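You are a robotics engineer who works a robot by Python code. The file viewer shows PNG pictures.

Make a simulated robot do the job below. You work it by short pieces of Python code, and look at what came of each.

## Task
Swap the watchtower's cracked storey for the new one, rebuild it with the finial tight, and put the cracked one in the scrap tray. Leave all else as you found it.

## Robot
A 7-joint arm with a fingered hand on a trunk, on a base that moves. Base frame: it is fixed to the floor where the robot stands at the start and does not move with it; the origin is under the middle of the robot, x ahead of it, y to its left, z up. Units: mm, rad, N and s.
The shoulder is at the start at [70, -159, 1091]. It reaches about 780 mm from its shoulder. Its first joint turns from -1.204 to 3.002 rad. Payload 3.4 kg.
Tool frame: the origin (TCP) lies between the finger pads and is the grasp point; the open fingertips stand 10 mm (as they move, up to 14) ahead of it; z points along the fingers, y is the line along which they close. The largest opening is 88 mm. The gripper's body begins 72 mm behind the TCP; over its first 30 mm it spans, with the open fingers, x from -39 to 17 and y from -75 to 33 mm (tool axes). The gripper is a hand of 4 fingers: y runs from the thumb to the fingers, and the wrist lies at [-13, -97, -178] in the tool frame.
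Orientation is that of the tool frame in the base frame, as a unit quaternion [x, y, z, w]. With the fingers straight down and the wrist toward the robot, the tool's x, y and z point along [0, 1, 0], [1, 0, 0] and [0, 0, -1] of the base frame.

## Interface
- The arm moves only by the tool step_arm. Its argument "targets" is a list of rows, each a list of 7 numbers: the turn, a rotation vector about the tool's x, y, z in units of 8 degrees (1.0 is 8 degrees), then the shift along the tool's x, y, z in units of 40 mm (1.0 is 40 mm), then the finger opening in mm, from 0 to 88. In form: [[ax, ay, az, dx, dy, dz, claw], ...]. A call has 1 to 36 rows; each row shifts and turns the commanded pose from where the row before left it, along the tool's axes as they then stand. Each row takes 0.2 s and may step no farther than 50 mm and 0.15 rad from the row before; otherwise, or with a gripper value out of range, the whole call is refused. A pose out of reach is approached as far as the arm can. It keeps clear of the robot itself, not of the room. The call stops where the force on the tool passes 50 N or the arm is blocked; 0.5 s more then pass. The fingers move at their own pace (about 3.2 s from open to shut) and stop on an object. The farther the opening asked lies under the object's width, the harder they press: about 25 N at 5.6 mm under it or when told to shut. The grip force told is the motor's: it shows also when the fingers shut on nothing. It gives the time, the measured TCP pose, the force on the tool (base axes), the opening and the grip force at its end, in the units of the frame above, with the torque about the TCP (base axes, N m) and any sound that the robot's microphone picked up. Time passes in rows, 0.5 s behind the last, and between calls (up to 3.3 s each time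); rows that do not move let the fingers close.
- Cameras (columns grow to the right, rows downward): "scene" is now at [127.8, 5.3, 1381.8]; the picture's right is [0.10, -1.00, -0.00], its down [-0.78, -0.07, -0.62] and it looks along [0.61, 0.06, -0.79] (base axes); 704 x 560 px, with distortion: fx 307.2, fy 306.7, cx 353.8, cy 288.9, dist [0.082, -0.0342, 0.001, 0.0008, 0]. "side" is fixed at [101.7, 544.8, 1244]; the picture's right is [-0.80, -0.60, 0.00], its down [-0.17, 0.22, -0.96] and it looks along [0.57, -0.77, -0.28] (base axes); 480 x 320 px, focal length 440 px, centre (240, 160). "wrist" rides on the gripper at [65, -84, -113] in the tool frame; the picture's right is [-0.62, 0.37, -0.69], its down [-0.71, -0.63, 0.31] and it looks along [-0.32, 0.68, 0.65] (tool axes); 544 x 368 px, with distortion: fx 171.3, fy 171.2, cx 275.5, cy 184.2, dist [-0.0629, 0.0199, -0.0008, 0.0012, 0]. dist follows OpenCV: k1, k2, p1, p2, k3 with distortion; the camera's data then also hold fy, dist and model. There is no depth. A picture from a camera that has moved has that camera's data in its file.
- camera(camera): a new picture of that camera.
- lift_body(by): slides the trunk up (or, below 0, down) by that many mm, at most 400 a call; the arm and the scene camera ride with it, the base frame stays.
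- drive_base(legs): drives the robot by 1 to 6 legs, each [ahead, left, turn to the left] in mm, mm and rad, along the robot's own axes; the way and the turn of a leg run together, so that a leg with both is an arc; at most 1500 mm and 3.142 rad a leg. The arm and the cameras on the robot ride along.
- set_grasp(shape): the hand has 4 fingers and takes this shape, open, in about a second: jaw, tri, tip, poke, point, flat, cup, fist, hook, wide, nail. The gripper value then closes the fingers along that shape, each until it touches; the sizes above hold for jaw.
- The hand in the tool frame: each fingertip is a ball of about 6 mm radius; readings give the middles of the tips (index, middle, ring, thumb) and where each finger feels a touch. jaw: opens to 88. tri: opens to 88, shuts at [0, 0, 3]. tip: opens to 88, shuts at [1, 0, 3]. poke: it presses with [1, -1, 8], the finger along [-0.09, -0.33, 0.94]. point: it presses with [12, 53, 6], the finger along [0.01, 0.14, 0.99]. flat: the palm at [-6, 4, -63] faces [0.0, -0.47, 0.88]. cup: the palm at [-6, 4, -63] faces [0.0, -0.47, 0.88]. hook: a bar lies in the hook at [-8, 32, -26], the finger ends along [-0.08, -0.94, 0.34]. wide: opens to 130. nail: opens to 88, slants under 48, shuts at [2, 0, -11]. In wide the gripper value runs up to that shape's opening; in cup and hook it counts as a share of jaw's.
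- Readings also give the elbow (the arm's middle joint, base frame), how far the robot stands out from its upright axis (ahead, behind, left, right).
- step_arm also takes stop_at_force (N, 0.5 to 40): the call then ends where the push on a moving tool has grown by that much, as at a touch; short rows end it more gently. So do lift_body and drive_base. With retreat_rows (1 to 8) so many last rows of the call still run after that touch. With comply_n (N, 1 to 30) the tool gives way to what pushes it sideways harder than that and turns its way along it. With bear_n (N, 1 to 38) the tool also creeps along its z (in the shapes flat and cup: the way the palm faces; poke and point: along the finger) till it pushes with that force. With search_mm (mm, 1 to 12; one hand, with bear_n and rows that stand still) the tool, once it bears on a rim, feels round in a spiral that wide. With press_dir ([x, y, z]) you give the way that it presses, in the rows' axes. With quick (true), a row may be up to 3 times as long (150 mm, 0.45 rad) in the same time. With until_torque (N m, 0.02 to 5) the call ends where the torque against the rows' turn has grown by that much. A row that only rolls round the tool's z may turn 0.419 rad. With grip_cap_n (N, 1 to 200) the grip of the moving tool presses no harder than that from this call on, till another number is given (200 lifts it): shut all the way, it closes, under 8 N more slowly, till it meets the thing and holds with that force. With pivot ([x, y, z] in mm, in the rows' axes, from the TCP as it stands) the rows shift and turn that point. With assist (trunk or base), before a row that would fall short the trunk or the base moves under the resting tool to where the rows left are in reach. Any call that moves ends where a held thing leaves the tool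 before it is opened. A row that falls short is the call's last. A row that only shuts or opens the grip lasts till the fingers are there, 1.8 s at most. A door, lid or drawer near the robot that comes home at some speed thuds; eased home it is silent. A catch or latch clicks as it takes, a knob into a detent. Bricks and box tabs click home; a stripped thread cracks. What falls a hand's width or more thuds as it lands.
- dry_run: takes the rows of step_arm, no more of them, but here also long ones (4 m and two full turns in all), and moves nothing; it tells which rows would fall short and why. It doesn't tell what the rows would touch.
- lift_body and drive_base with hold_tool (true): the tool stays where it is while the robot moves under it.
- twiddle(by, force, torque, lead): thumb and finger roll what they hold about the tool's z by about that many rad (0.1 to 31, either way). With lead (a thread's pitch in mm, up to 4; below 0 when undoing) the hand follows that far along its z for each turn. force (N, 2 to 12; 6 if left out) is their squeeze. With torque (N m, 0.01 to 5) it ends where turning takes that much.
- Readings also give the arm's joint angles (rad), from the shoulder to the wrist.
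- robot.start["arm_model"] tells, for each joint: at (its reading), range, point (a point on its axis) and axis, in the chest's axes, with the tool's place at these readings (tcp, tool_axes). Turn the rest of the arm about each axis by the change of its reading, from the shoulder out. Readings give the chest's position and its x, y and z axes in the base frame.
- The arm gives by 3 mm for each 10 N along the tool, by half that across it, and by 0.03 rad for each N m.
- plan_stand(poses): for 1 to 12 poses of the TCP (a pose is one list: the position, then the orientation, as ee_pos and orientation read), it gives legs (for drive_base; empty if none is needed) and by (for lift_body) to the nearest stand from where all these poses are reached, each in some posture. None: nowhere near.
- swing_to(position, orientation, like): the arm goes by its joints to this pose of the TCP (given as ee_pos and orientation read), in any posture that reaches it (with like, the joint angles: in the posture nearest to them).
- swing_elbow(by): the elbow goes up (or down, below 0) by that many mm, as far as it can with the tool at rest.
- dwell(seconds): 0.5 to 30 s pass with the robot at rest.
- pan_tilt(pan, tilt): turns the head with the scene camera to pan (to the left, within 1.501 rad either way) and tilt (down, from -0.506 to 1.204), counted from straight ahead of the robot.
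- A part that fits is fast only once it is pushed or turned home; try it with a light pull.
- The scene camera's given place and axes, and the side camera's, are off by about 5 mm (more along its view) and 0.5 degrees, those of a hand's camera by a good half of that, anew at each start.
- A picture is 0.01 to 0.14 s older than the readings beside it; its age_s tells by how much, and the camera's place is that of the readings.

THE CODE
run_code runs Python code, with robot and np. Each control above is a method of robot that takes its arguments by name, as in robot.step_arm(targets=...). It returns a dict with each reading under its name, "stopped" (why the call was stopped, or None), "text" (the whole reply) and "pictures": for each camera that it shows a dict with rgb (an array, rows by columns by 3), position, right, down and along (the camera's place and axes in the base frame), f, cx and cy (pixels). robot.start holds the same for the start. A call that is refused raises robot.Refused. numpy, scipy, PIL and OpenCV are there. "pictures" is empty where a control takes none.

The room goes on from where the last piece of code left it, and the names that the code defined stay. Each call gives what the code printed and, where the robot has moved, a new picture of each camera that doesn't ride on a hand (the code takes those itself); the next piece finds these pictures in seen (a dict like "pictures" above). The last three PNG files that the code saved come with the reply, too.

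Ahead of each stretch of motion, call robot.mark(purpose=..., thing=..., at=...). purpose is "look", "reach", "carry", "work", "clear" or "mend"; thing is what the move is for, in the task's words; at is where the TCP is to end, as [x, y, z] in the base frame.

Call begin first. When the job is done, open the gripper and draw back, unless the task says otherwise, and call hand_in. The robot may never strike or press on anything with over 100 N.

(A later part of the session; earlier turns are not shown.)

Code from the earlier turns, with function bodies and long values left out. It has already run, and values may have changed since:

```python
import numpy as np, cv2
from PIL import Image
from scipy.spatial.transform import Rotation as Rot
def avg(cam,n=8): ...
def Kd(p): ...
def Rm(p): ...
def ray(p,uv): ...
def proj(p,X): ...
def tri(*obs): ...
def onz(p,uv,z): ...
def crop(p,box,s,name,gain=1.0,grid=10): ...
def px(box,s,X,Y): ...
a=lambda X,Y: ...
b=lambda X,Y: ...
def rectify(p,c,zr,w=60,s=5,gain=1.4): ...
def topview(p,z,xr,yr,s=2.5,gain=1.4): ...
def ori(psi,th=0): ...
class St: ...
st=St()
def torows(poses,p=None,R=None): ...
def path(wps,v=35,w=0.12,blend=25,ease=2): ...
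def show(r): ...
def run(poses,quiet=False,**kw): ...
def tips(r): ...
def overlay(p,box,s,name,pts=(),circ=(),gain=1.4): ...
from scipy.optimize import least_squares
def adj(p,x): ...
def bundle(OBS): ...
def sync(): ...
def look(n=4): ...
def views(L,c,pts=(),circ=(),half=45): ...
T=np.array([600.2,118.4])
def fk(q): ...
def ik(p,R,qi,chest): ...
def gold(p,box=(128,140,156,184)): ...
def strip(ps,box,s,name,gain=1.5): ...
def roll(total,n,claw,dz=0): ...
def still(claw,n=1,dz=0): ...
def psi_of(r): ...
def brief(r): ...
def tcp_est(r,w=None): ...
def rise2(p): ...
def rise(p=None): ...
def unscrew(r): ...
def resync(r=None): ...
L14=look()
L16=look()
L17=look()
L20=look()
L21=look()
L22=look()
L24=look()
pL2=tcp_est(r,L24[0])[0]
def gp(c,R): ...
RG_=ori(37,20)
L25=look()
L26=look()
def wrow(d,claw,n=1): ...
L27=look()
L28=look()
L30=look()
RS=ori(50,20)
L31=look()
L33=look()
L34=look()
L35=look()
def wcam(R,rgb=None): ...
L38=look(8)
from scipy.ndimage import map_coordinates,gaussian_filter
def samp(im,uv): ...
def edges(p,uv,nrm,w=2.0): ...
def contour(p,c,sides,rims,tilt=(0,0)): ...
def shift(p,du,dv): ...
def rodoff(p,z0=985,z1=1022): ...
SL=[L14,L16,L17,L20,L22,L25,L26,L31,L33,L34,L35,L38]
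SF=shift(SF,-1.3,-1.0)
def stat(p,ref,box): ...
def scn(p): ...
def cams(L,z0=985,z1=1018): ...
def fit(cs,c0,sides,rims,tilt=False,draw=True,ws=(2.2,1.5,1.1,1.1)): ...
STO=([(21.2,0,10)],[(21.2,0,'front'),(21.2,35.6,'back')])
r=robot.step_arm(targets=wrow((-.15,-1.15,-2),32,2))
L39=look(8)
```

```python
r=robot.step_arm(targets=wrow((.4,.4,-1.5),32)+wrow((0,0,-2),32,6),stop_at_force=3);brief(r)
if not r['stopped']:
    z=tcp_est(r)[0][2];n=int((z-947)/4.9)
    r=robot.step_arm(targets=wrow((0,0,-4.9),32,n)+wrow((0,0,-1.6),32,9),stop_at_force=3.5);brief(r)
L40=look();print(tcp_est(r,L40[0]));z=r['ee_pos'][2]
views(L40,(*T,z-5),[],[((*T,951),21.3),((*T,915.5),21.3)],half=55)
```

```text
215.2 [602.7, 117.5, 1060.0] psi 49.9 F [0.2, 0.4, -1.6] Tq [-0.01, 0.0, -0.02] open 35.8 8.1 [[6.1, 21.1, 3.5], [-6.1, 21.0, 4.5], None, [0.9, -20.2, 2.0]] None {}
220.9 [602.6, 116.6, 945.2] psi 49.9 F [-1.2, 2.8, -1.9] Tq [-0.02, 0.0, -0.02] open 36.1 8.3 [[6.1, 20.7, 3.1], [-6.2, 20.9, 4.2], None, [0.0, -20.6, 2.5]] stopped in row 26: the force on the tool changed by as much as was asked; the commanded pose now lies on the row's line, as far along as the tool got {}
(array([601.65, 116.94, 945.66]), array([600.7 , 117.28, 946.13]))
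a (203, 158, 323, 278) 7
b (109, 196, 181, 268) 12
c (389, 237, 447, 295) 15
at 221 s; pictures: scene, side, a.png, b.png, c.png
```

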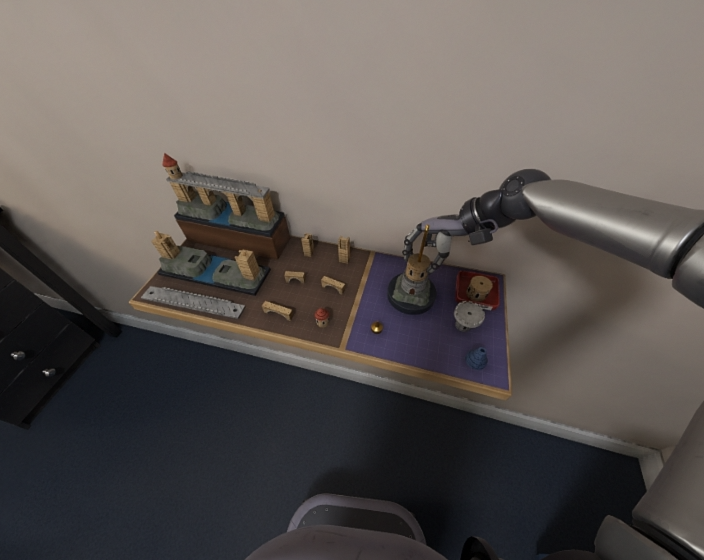

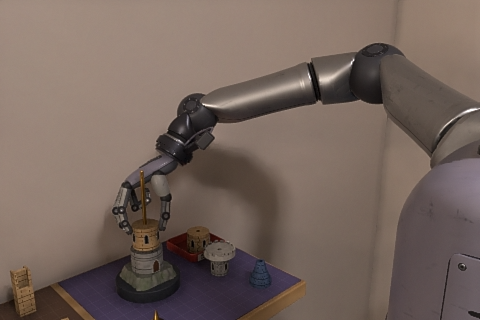

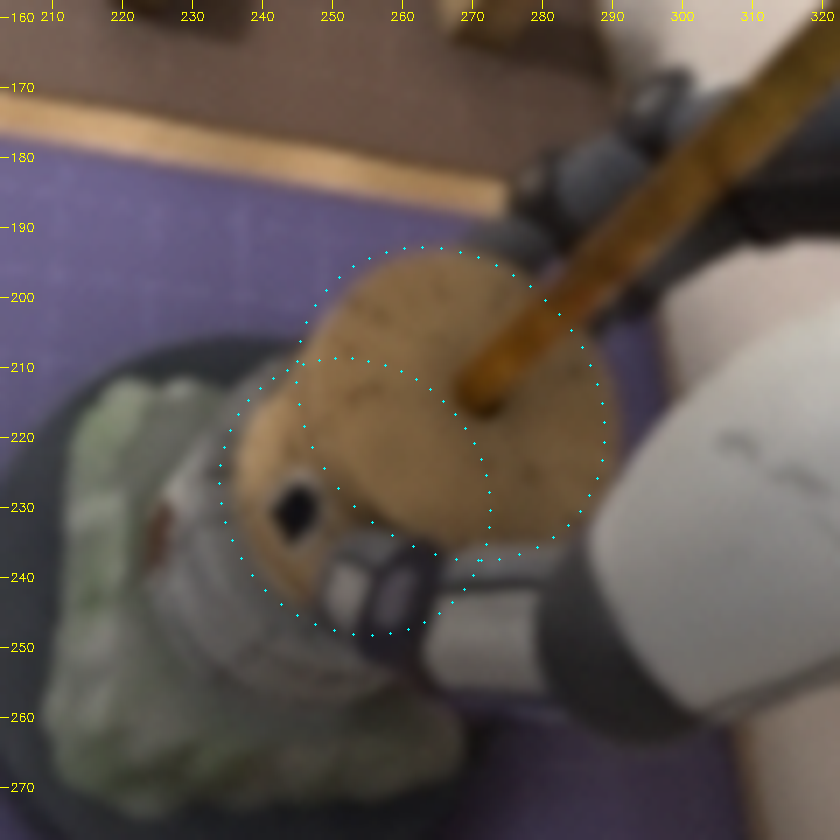

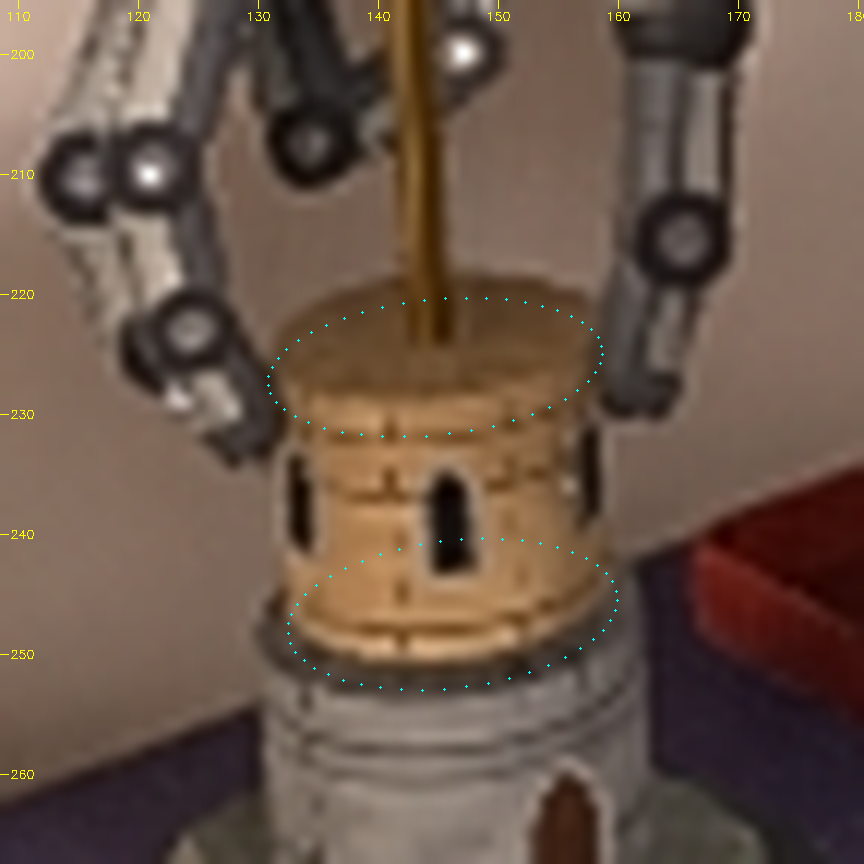

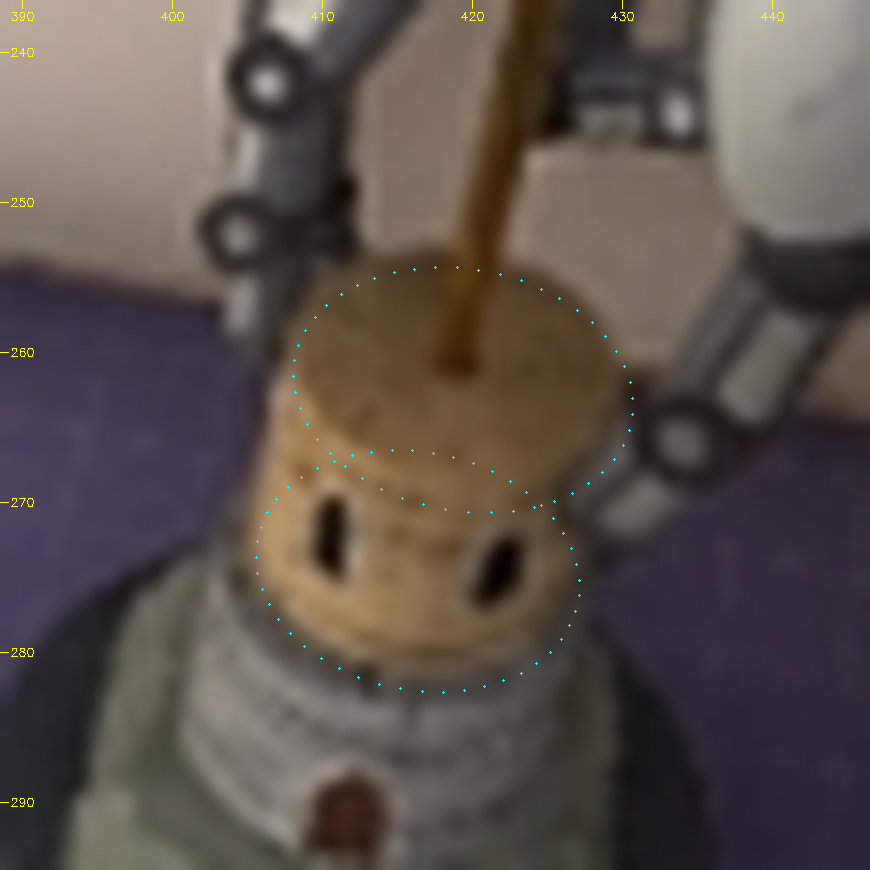

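```python
r=robot.step_arm(targets=wrow((-.3,.7,-.8),32)+wrow((0,0,-1.2),32,6),stop_at_force=4);brief(r)
L41=look();print(tcp_est(r,L41[0]));z=r['ee_pos'][2]
views(L41[1:2],(*T,z-5),[],[((*T,951),21.3),((*T,915.5),21.3)],half=55)
```

```text
223.0 [601.3, 117.6, 942.0] psi 49.9 F [-2.2, -0.2, 0.8] Tq [0.02, -0.04, 0.01] open 36.1 7.7 [[6.0, 21.3, 2.9], [-5.6, 21.1, 4.7], None, [-0.3, -19.0, 2.3]] stopped in row 7: the force on the tool changed by as much as was asked; the commanded pose now lies on the row's line, as far along as the tool got {}
(array([600.9 , 117.49, 941.86]), array([600.49, 117.38, 941.73]))
a (109, 198, 181, 270) 12
at 223 s; pictures: scene, side, a.png
```

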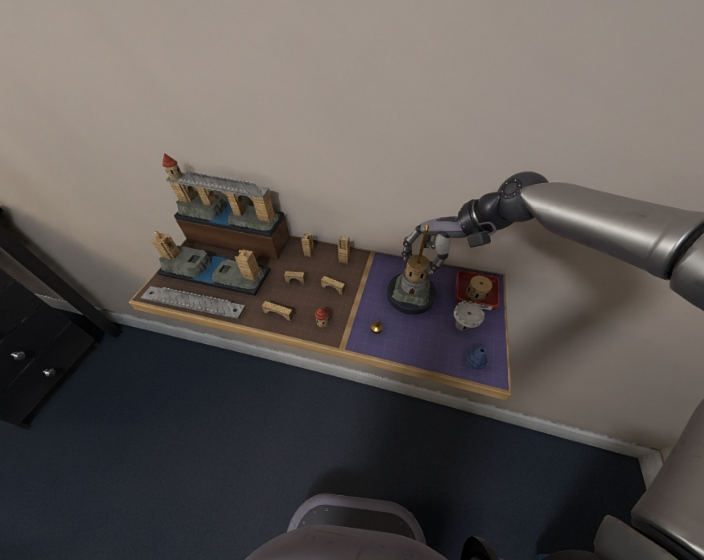

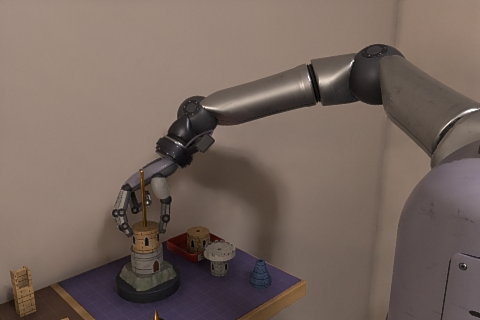

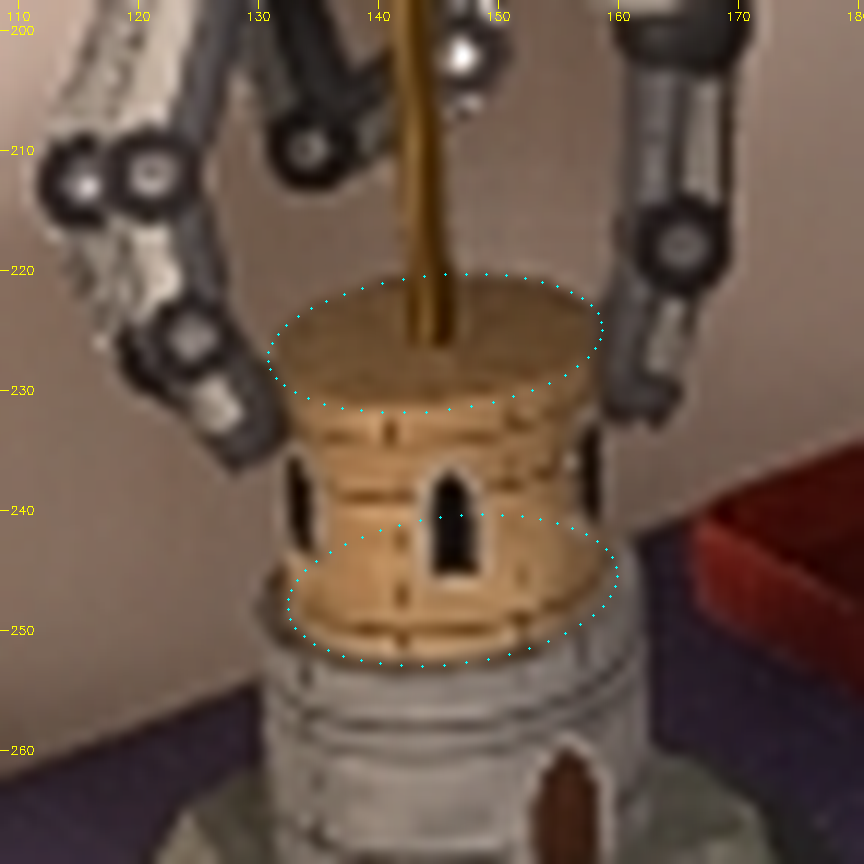

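```python
robot.mark(purpose='clear',thing='new storey',at=[620,92,985])
resync();st.R=RS
r=run([(st.p,st.R,56)],quiet=True);brief(r)
g=gp((536.7,14.6,882.3),RG_)
robot.mark(purpose='reach',thing='gallery',at=[float(x) for x in g])
r=run(path([((606,113,968),None,62),((620,88,985),RG_,64),((*g[:2],960),None,66),((*g[:2],905),None,66)],v=26,blend=18,ease=3),quiet=True);brief(r)
L42=look();r42=r;print(tcp_est(r,L42[0]),g)
views(L42,(536.6,14.1,885),tips(r)[[0,1,3]],[((536.6,14.6,887.3),26.5),((536.6,14.6,879.5),26.5)],half=50)
```

```text
224.3 [601.3, 117.7, 941.0] psi 49.9 F [-0.35, 0.42, 0.58] Tq [-0.03, 0.01, 0.03] open 54.9 0.1 None None {}
227.3 [537.7, 12.3, 903.7] psi 36.8 F [-0.2, -0.5, 0.4] Tq [0.0, 0.01, -0.01] open 64.9 0.0 None None {}
(array([537.52,  11.93, 903.94]), array([537.34,  11.57, 904.17])) [537.32  13.78 885.12]
a (206, 171, 308, 273) 8
b (189, 219, 249, 279) 15
c (443, 287, 495, 339) 17
at 227 s; pictures: scene, side, a.png, b.png, c.png
```

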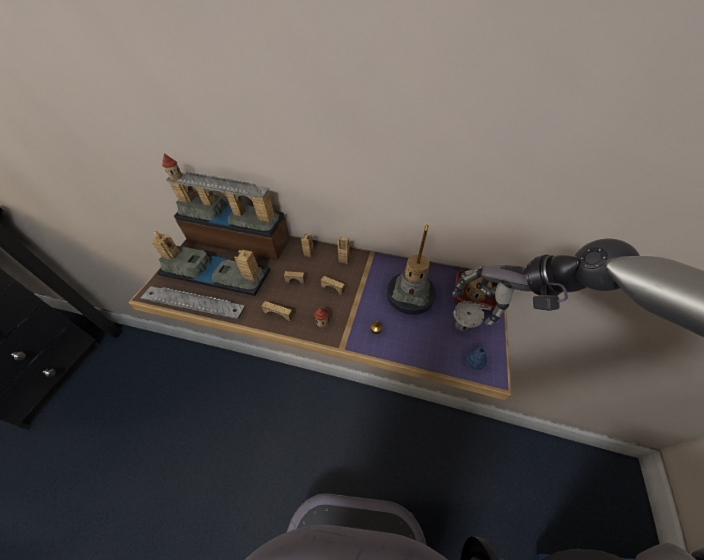

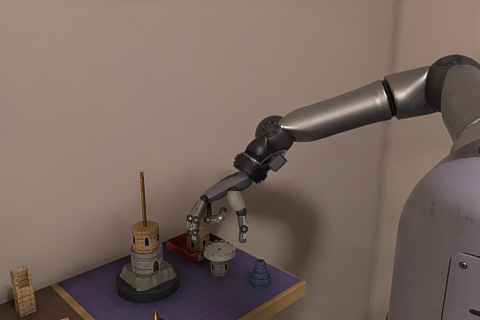

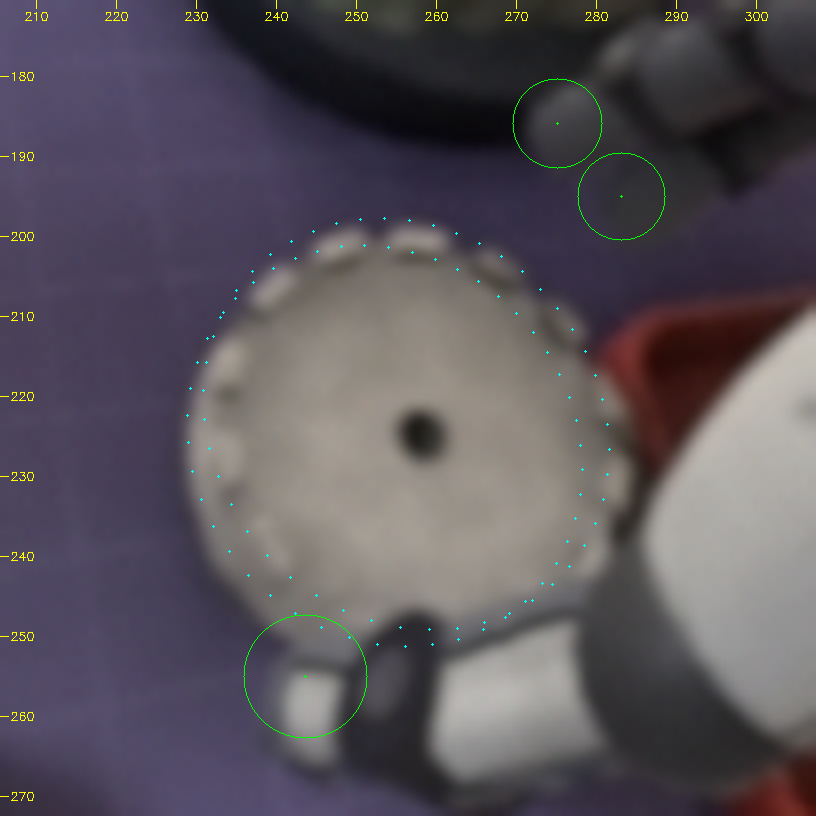

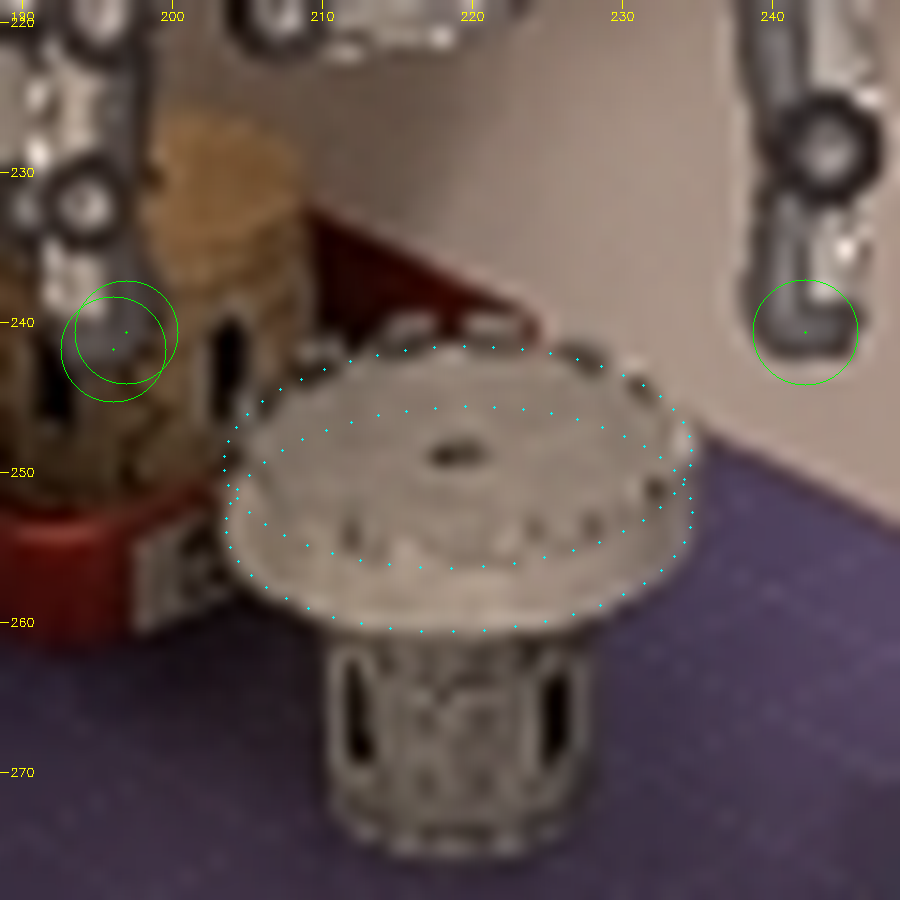

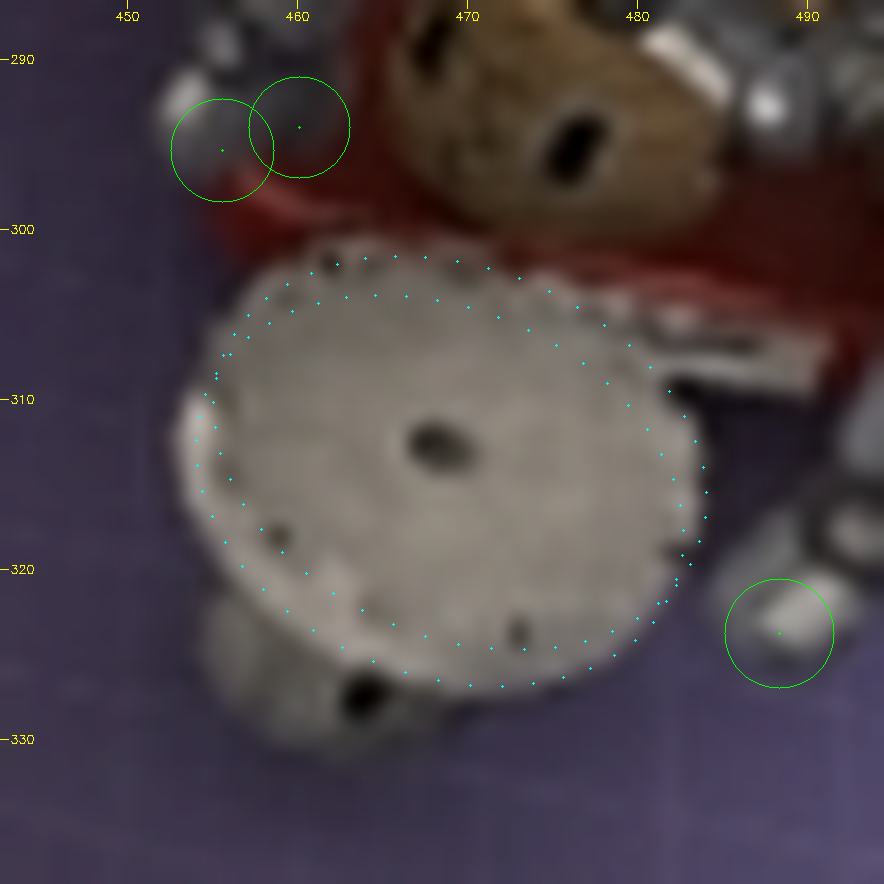

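```python
d=onz(wcam(RG_),(258.2,224.9),-16.6)-onz(wcam(RG_),(266.8,218.9),2.0);print(d)
resync();st.R=RG_
r=run(path([(st.p+d,None,61)],v=7),quiet=True);brief(r)
L43=look();print(tcp_est(r,L43[0]))
strip([L27[0],L30[0],L43[0]],(228,180,302,260),6,'a.png')
strip([L30[1],L43[1]],(188,225,250,280),9,'b.png')
```

```text
[ -0.35   1.48 -18.6 ]
228.8 [538.8, 15.4, 885.6] psi 36.9 F [-0.9, -0.2, -0.3] Tq [0.02, 0.0, 0.0] open 60.4 0.1 None None {}
(array([537.86,  14.67, 885.4 ]), array([536.91,  13.95, 885.2 ]))
at 229 s; pictures: scene, side, a.png, b.png
```

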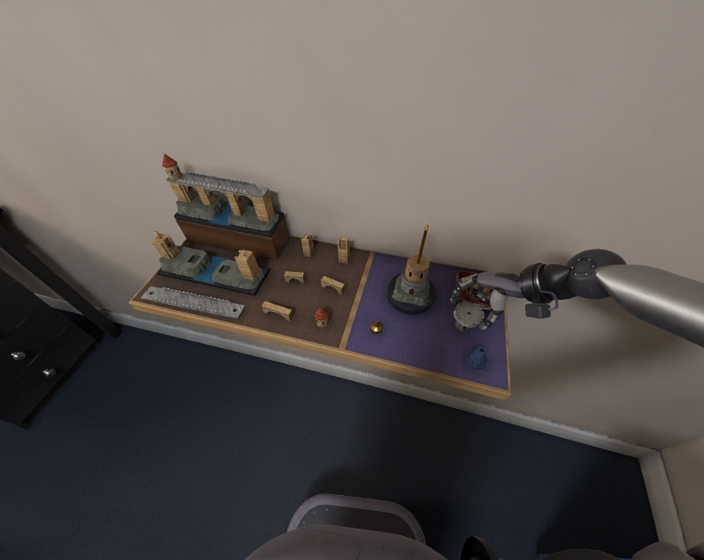

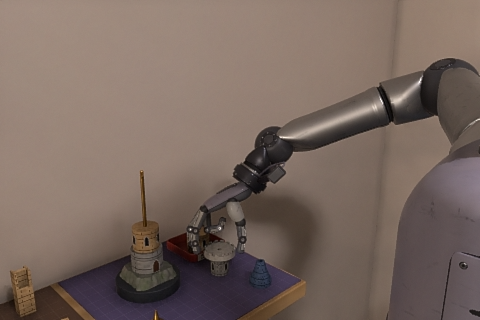

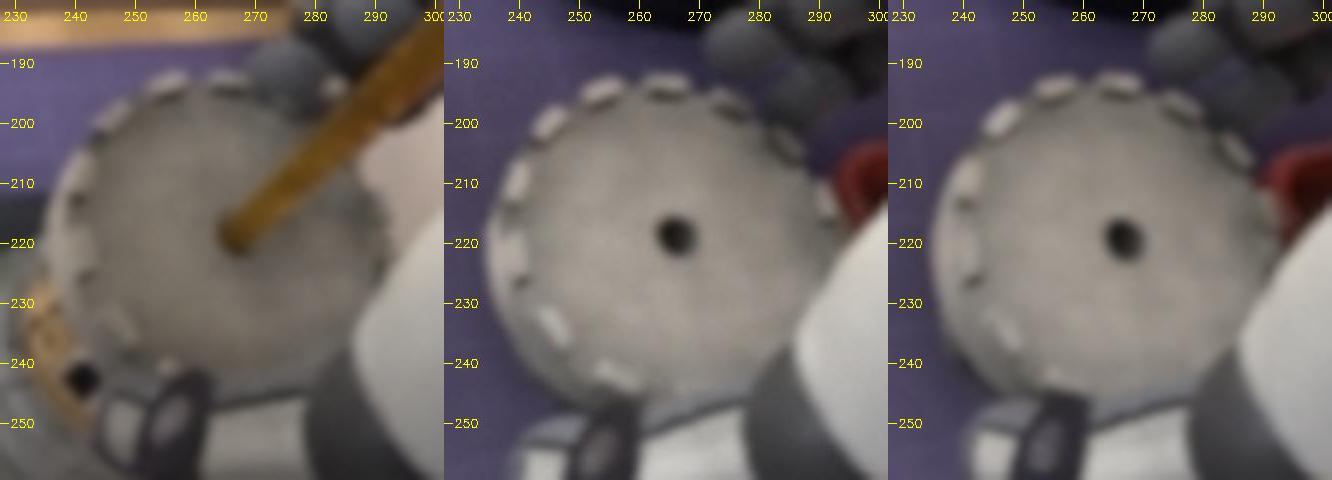

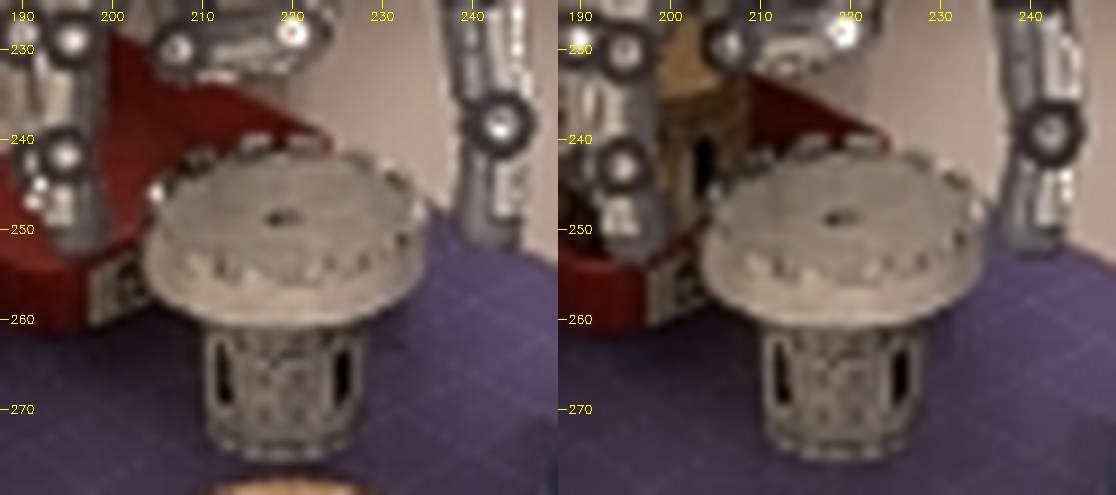

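```python
r=robot.step_arm(targets=still(42,3));brief(r);st.g=42
L44=look()
robot.mark(purpose='carry',thing='gallery',at=[601.5,118.2,962])
assert r.get('touch') and sum(t is not None for t in r['touch'])==3
resync();st.R=RG_
r=run(path([((st.p[0],st.p[1],960),None,None),((562,55,1070),None,None),((601,117.8,1074),None,None),((601,117.8,1062),None,None)],v=26,blend=30,ease=3),quiet=True);brief(r)
L45=look(8);r45=r;print(tcp_est(r,L45[0]))
GAL=([(26.3,5.5,12)],[(26.3,5,'front')])
x=fit(cams(L45),(*T,1051),*GAL)
strip([L44[0],L45[0],L28[0]],(228,180,302,260),6,'b.png')
overlay(L45[1],(110,135,170,185),15,'c.png',[],[(x[:3]+[0,0,5],26.3),(x[:3]+[0,0,13],26.3),(x[:3]+[0,0,13],3.5)])
```

```text
230.4 [538.9, 15.4, 885.4] psi 36.8 F [0.19, 0.13, -0.15] Tq [-0.01, 0.0, -0.02] open 47.5 8.3 [[7.0, 26.6, 2.7], [-5.5, 25.8, 3.3], None, [1.1, -26.8, 3.7]] None {}
233.7 [600.1, 117.6, 1061.8] psi 36.7 F [0.6, 1.0, -0.2] Tq [-0.02, -0.01, -0.01] open 47.3 8.0 [[5.9, 25.9, 2.8], [-6.0, 25.9, 2.8], None, [1.0, -26.6, 2.6]] None {}
(array([ 600.08,  118.54, 1062.07]), array([ 600.06,  119.47, 1062.34]))
fit: off [-1.9   0.97] z 1052.7 dr -0.25 tilt [ 0. -0.] rms 0.33
at 234 s; pictures: scene, side, a.png, b.png, c.png
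```

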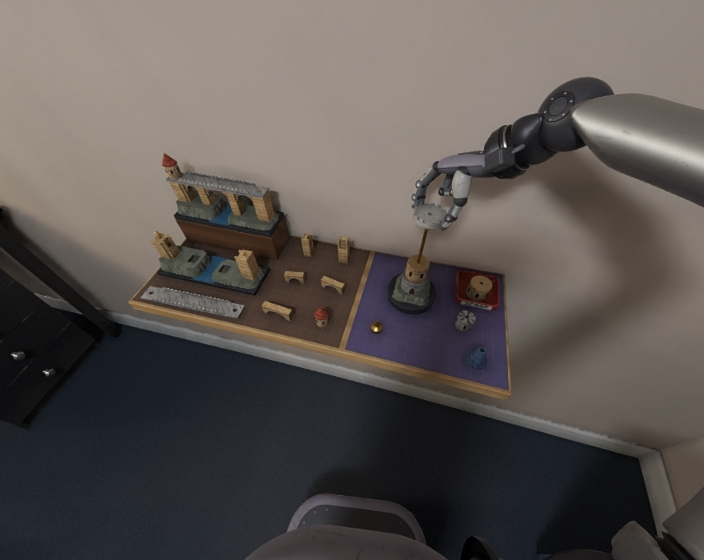

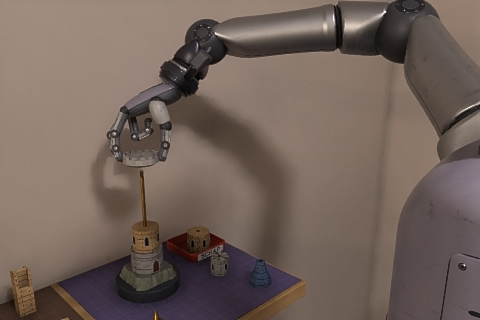

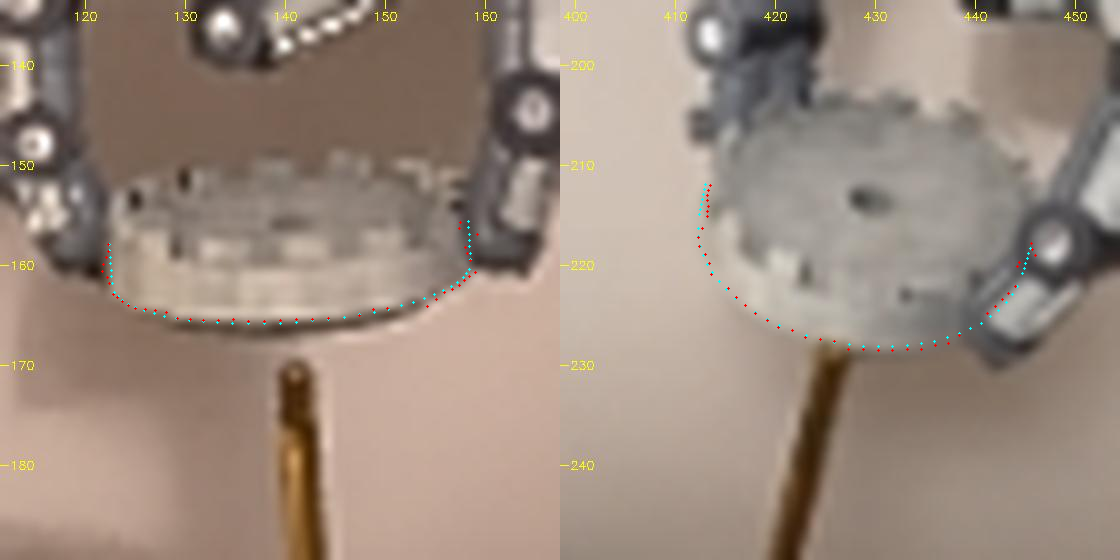

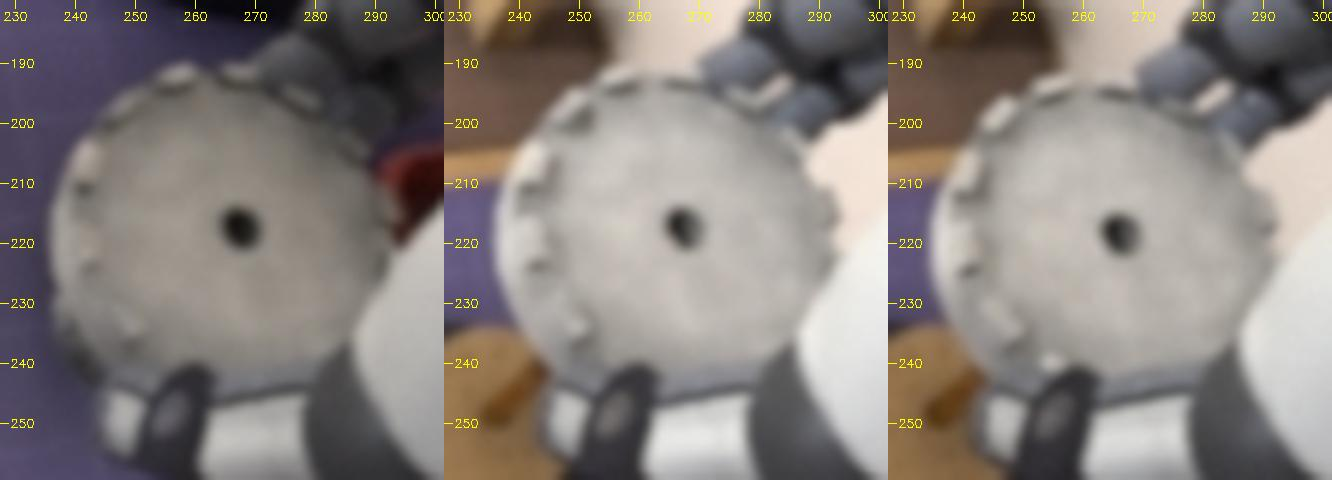

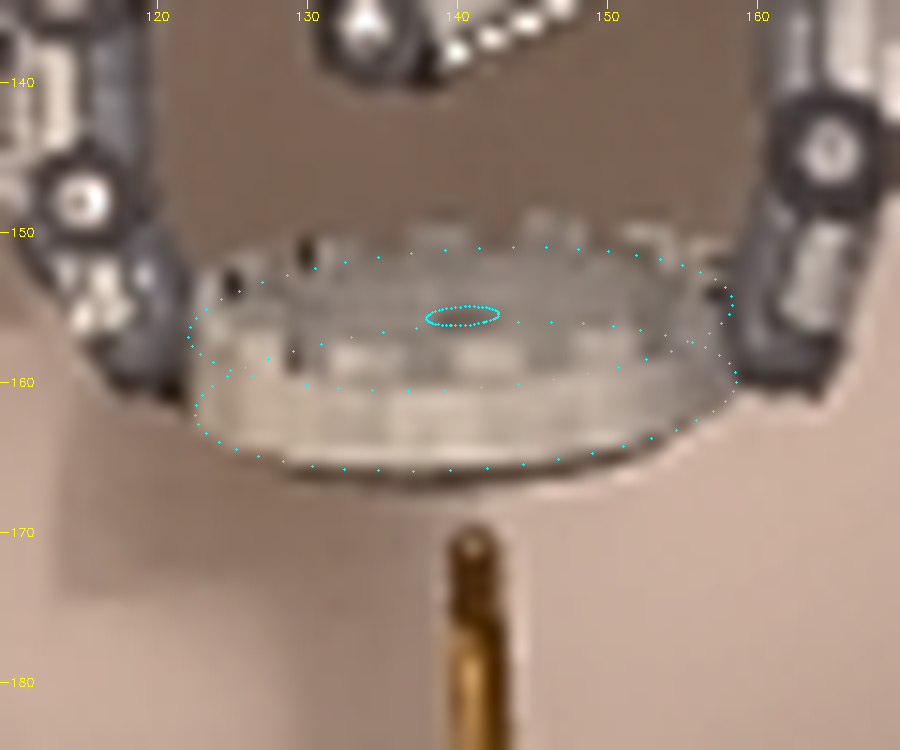

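```python
def dark(p,uv,h=3):
    g=p['rgb'].astype(float).mean(-1);u,v=np.round(uv).astype(int);w=g[v-h:v+h+1,u-h-1:u+h+2]
    bg=np.median(w);d=np.clip(bg-w-.15*(bg-w.min()),0,.45*(bg-w.min()));Y,X=np.mgrid[v-h:v+h+1,u-h-1:u+h+2];return np.array([(X*d).sum(),(Y*d).sum()])/d.sum()
D,S=cams(L45);hs=dark(S,(429.4,213.4));X,e=tri((D,(140.4,155.6)),(S,hs));print(hs,X[:2]-T,X[2],e)
o=((X[:2]-T)+(x[:2]-T))/2
r=robot.step_arm(targets=wrow((-o[0]/2,-o[1]/2,-2.7),42,2));brief(r)
L46=look(8);x=fit(cams(L46),(*T,1047.3),*GAL)
D,S=cams(L46);hs=dark(S,proj(S,x[:3]+[0,0,13])[0]);print(hs,onz(S,hs,x[2]+13)[:2]-T)
```

```text
[429.54 213.62] [-1.93  1.  ] 1065.6319924409165 [0.12, 0.12]
234.4 [601.6, 116.6, 1056.7] psi 36.7 F [0.2, 0.4, -0.5] Tq [0.02, -0.01, 0.01] open 47.3 7.9 [[6.0, 25.8, 3.3], [-6.4, 25.7, 3.1], None, [1.0, -27.5, 3.0]] None {}
fit: off [-0.28 -0.16] z 1046.8 dr -0.86 tilt [ 0. -0.] rms 0.37
[429.59 215.64] [ 0.24 -0.32]
at 234 s; pictures: scene, side, a.png
```

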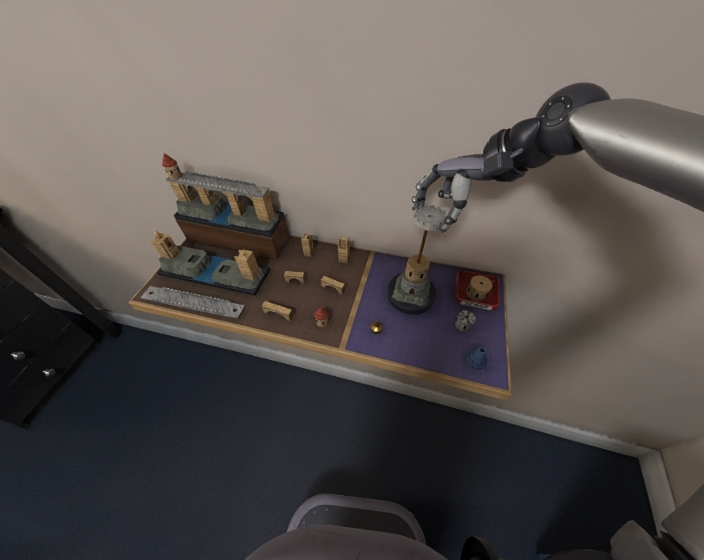

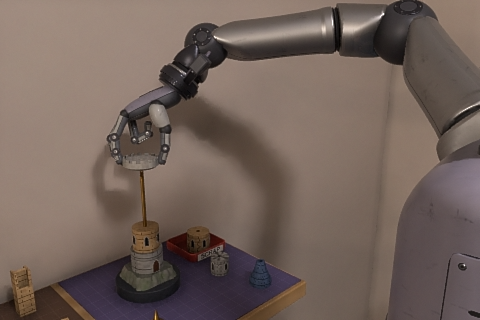

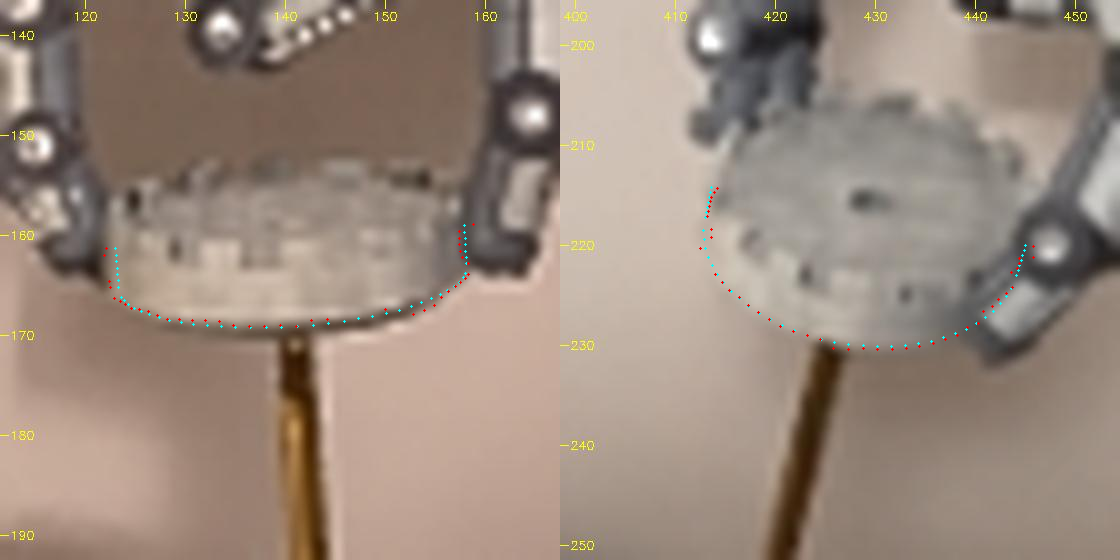

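```python
def slide(claw,zend,o=(0,0)):
    st.R=Rot.from_quat(st.last['orientation'])
    r=robot.step_arm(targets=wrow((-o[0],-o[1],-1.5),claw)+wrow((0,0,-2),claw,5),stop_at_force=2.5);brief(r)
    if not r['stopped']:
        z=tcp_est(r)[0][2];n=int((z-zend-2)/4.9)
        r=robot.step_arm(targets=wrow((0,0,-4.9),claw,n)+wrow((0,0,-1.5),claw,8),stop_at_force=3.5);brief(r)
    return r
r=slide(42,961)
L47=look();print(tcp_est(r,L47[0]));z=r['ee_pos'][2]
views(L47[:2],(*T,z),[],[((*T,964),26.3),((*T,956),26.3)],half=55)
```

```text
236.2 [603.9, 117.2, 1047.1] psi 36.6 F [-0.9, 1.3, 0.6] Tq [0.04, -0.01, 0.0] open 47.3 8.2 [[7.2, 26.4, 2.5], [-7.3, 25.7, 3.2], None, [2.2, -27.7, 2.6]] None {}
241.1 [601.9, 117.0, 960.2] psi 36.8 F [-1.1, 0.8, 0.2] Tq [0.01, 0.0, 0.03] open 47.3 8.2 [[7.2, 26.2, 3.0], [-5.5, 25.3, 2.7], None, [0.9, -27.2, 2.4]] stopped in row 22: the force on the tool changed by as much as was asked; the commanded pose now lies on the row's line, as far along as the tool got {}
(array([602.1 , 117.52, 960.12]), array([602.3 , 118.05, 960.04]))
a (202, 155, 326, 279) 7
b (108, 184, 180, 256) 12
at 241 s; pictures: scene, side, a.png, b.png
```

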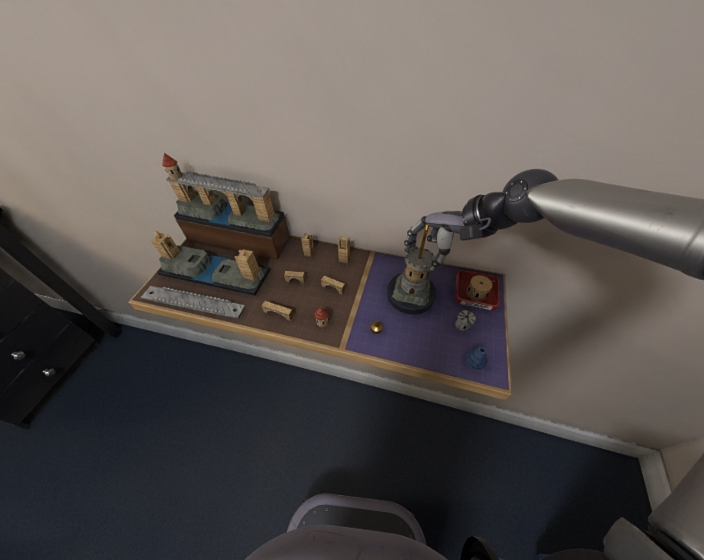

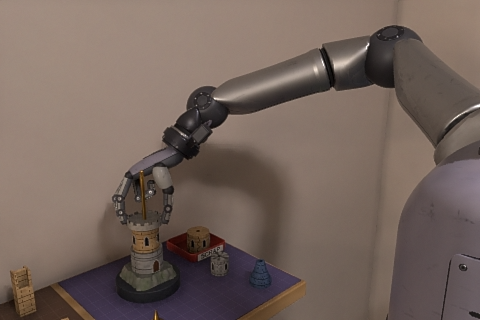

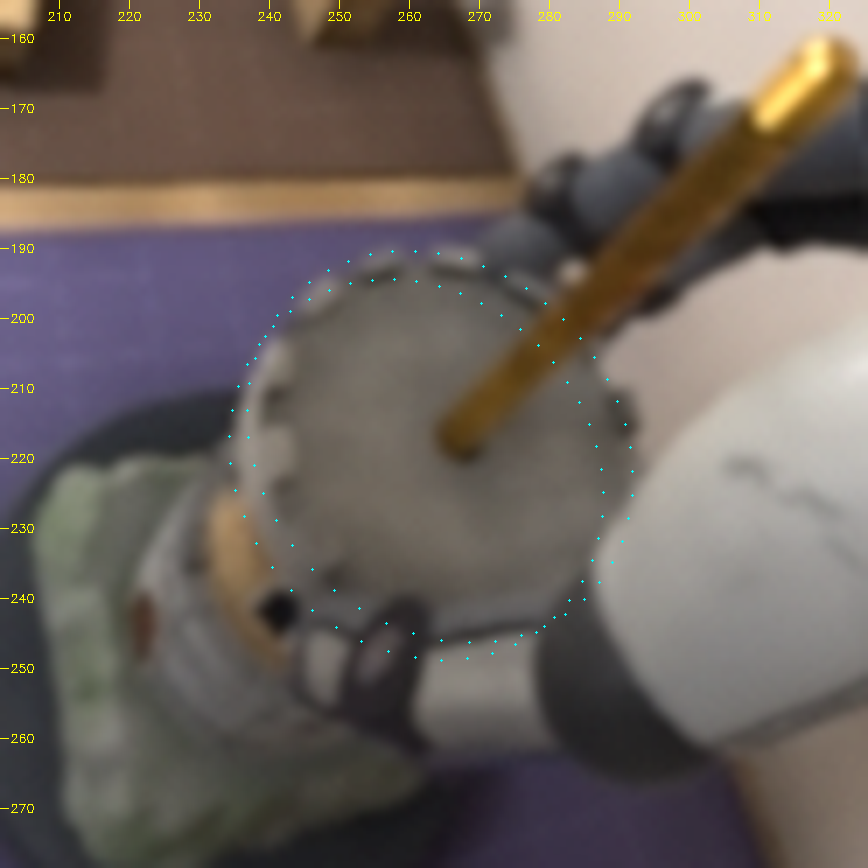

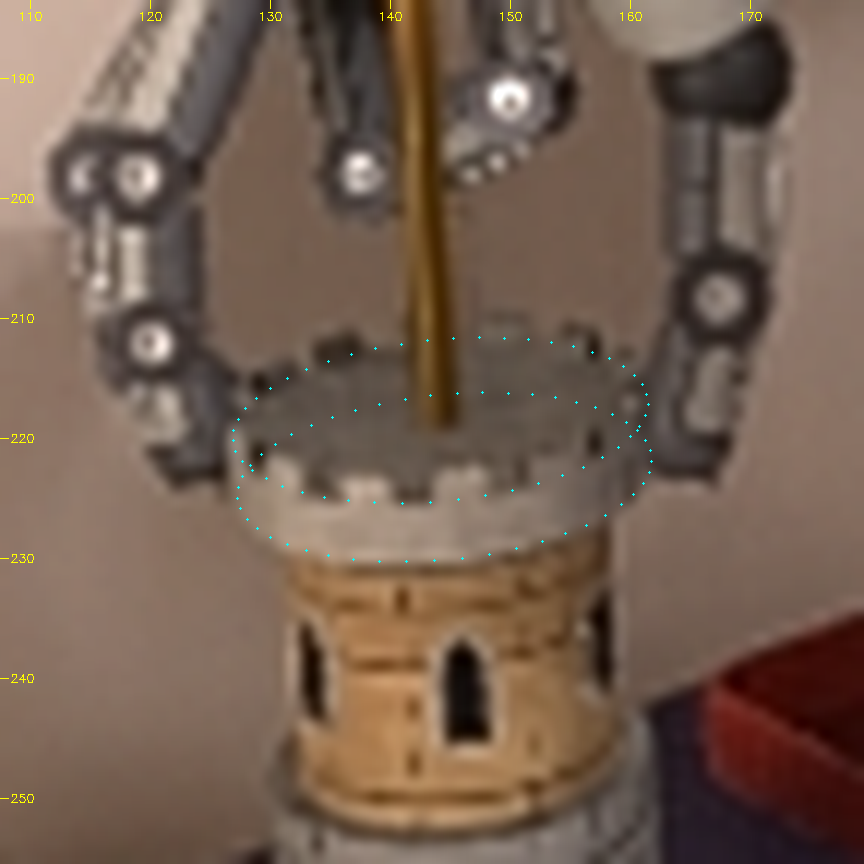

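```python
robot.mark(purpose='clear',thing='gallery',at=[620,88,995])
resync()
r=run([(st.p,st.R,64)],quiet=True);brief(r)
R0=ori(37)
robot.mark(purpose='reach',thing='top storey',at=[536.6,14.3,865.5])
r=run(path([((605,113,985),None,64),((619,87,998),RG_,62),((*pL2[:2],955),R0,48),((*pL2[:2],888),None,46)],v=26,blend=18,ease=3),quiet=True);brief(r)
L48=look();r48=r;print(tcp_est(r,L48[0]))
strip([L21[0],L24[0],L48[0]],(228,180,302,260),6,'a.png',1.8)
strip([L24[1],L48[1]],(188,225,250,280),9,'b.png')
```

```text
242.7 [603.0, 115.7, 960.6] psi 36.7 F [-0.3, 0.31, 0.46] Tq [-0.01, 0.03, 0.0] open 65.3 0.0 None None {}
245.8 [540.5, 15.1, 887.1] psi 37.4 F [-0.2, 0.2, -0.1] Tq [-0.02, 0.01, 0.0] open 47.1 0.0 None None {}
(array([539.75,  14.57, 887.73]), array([539.  ,  14.05, 888.36]))
at 246 s; pictures: scene, side, a.png, b.png
```

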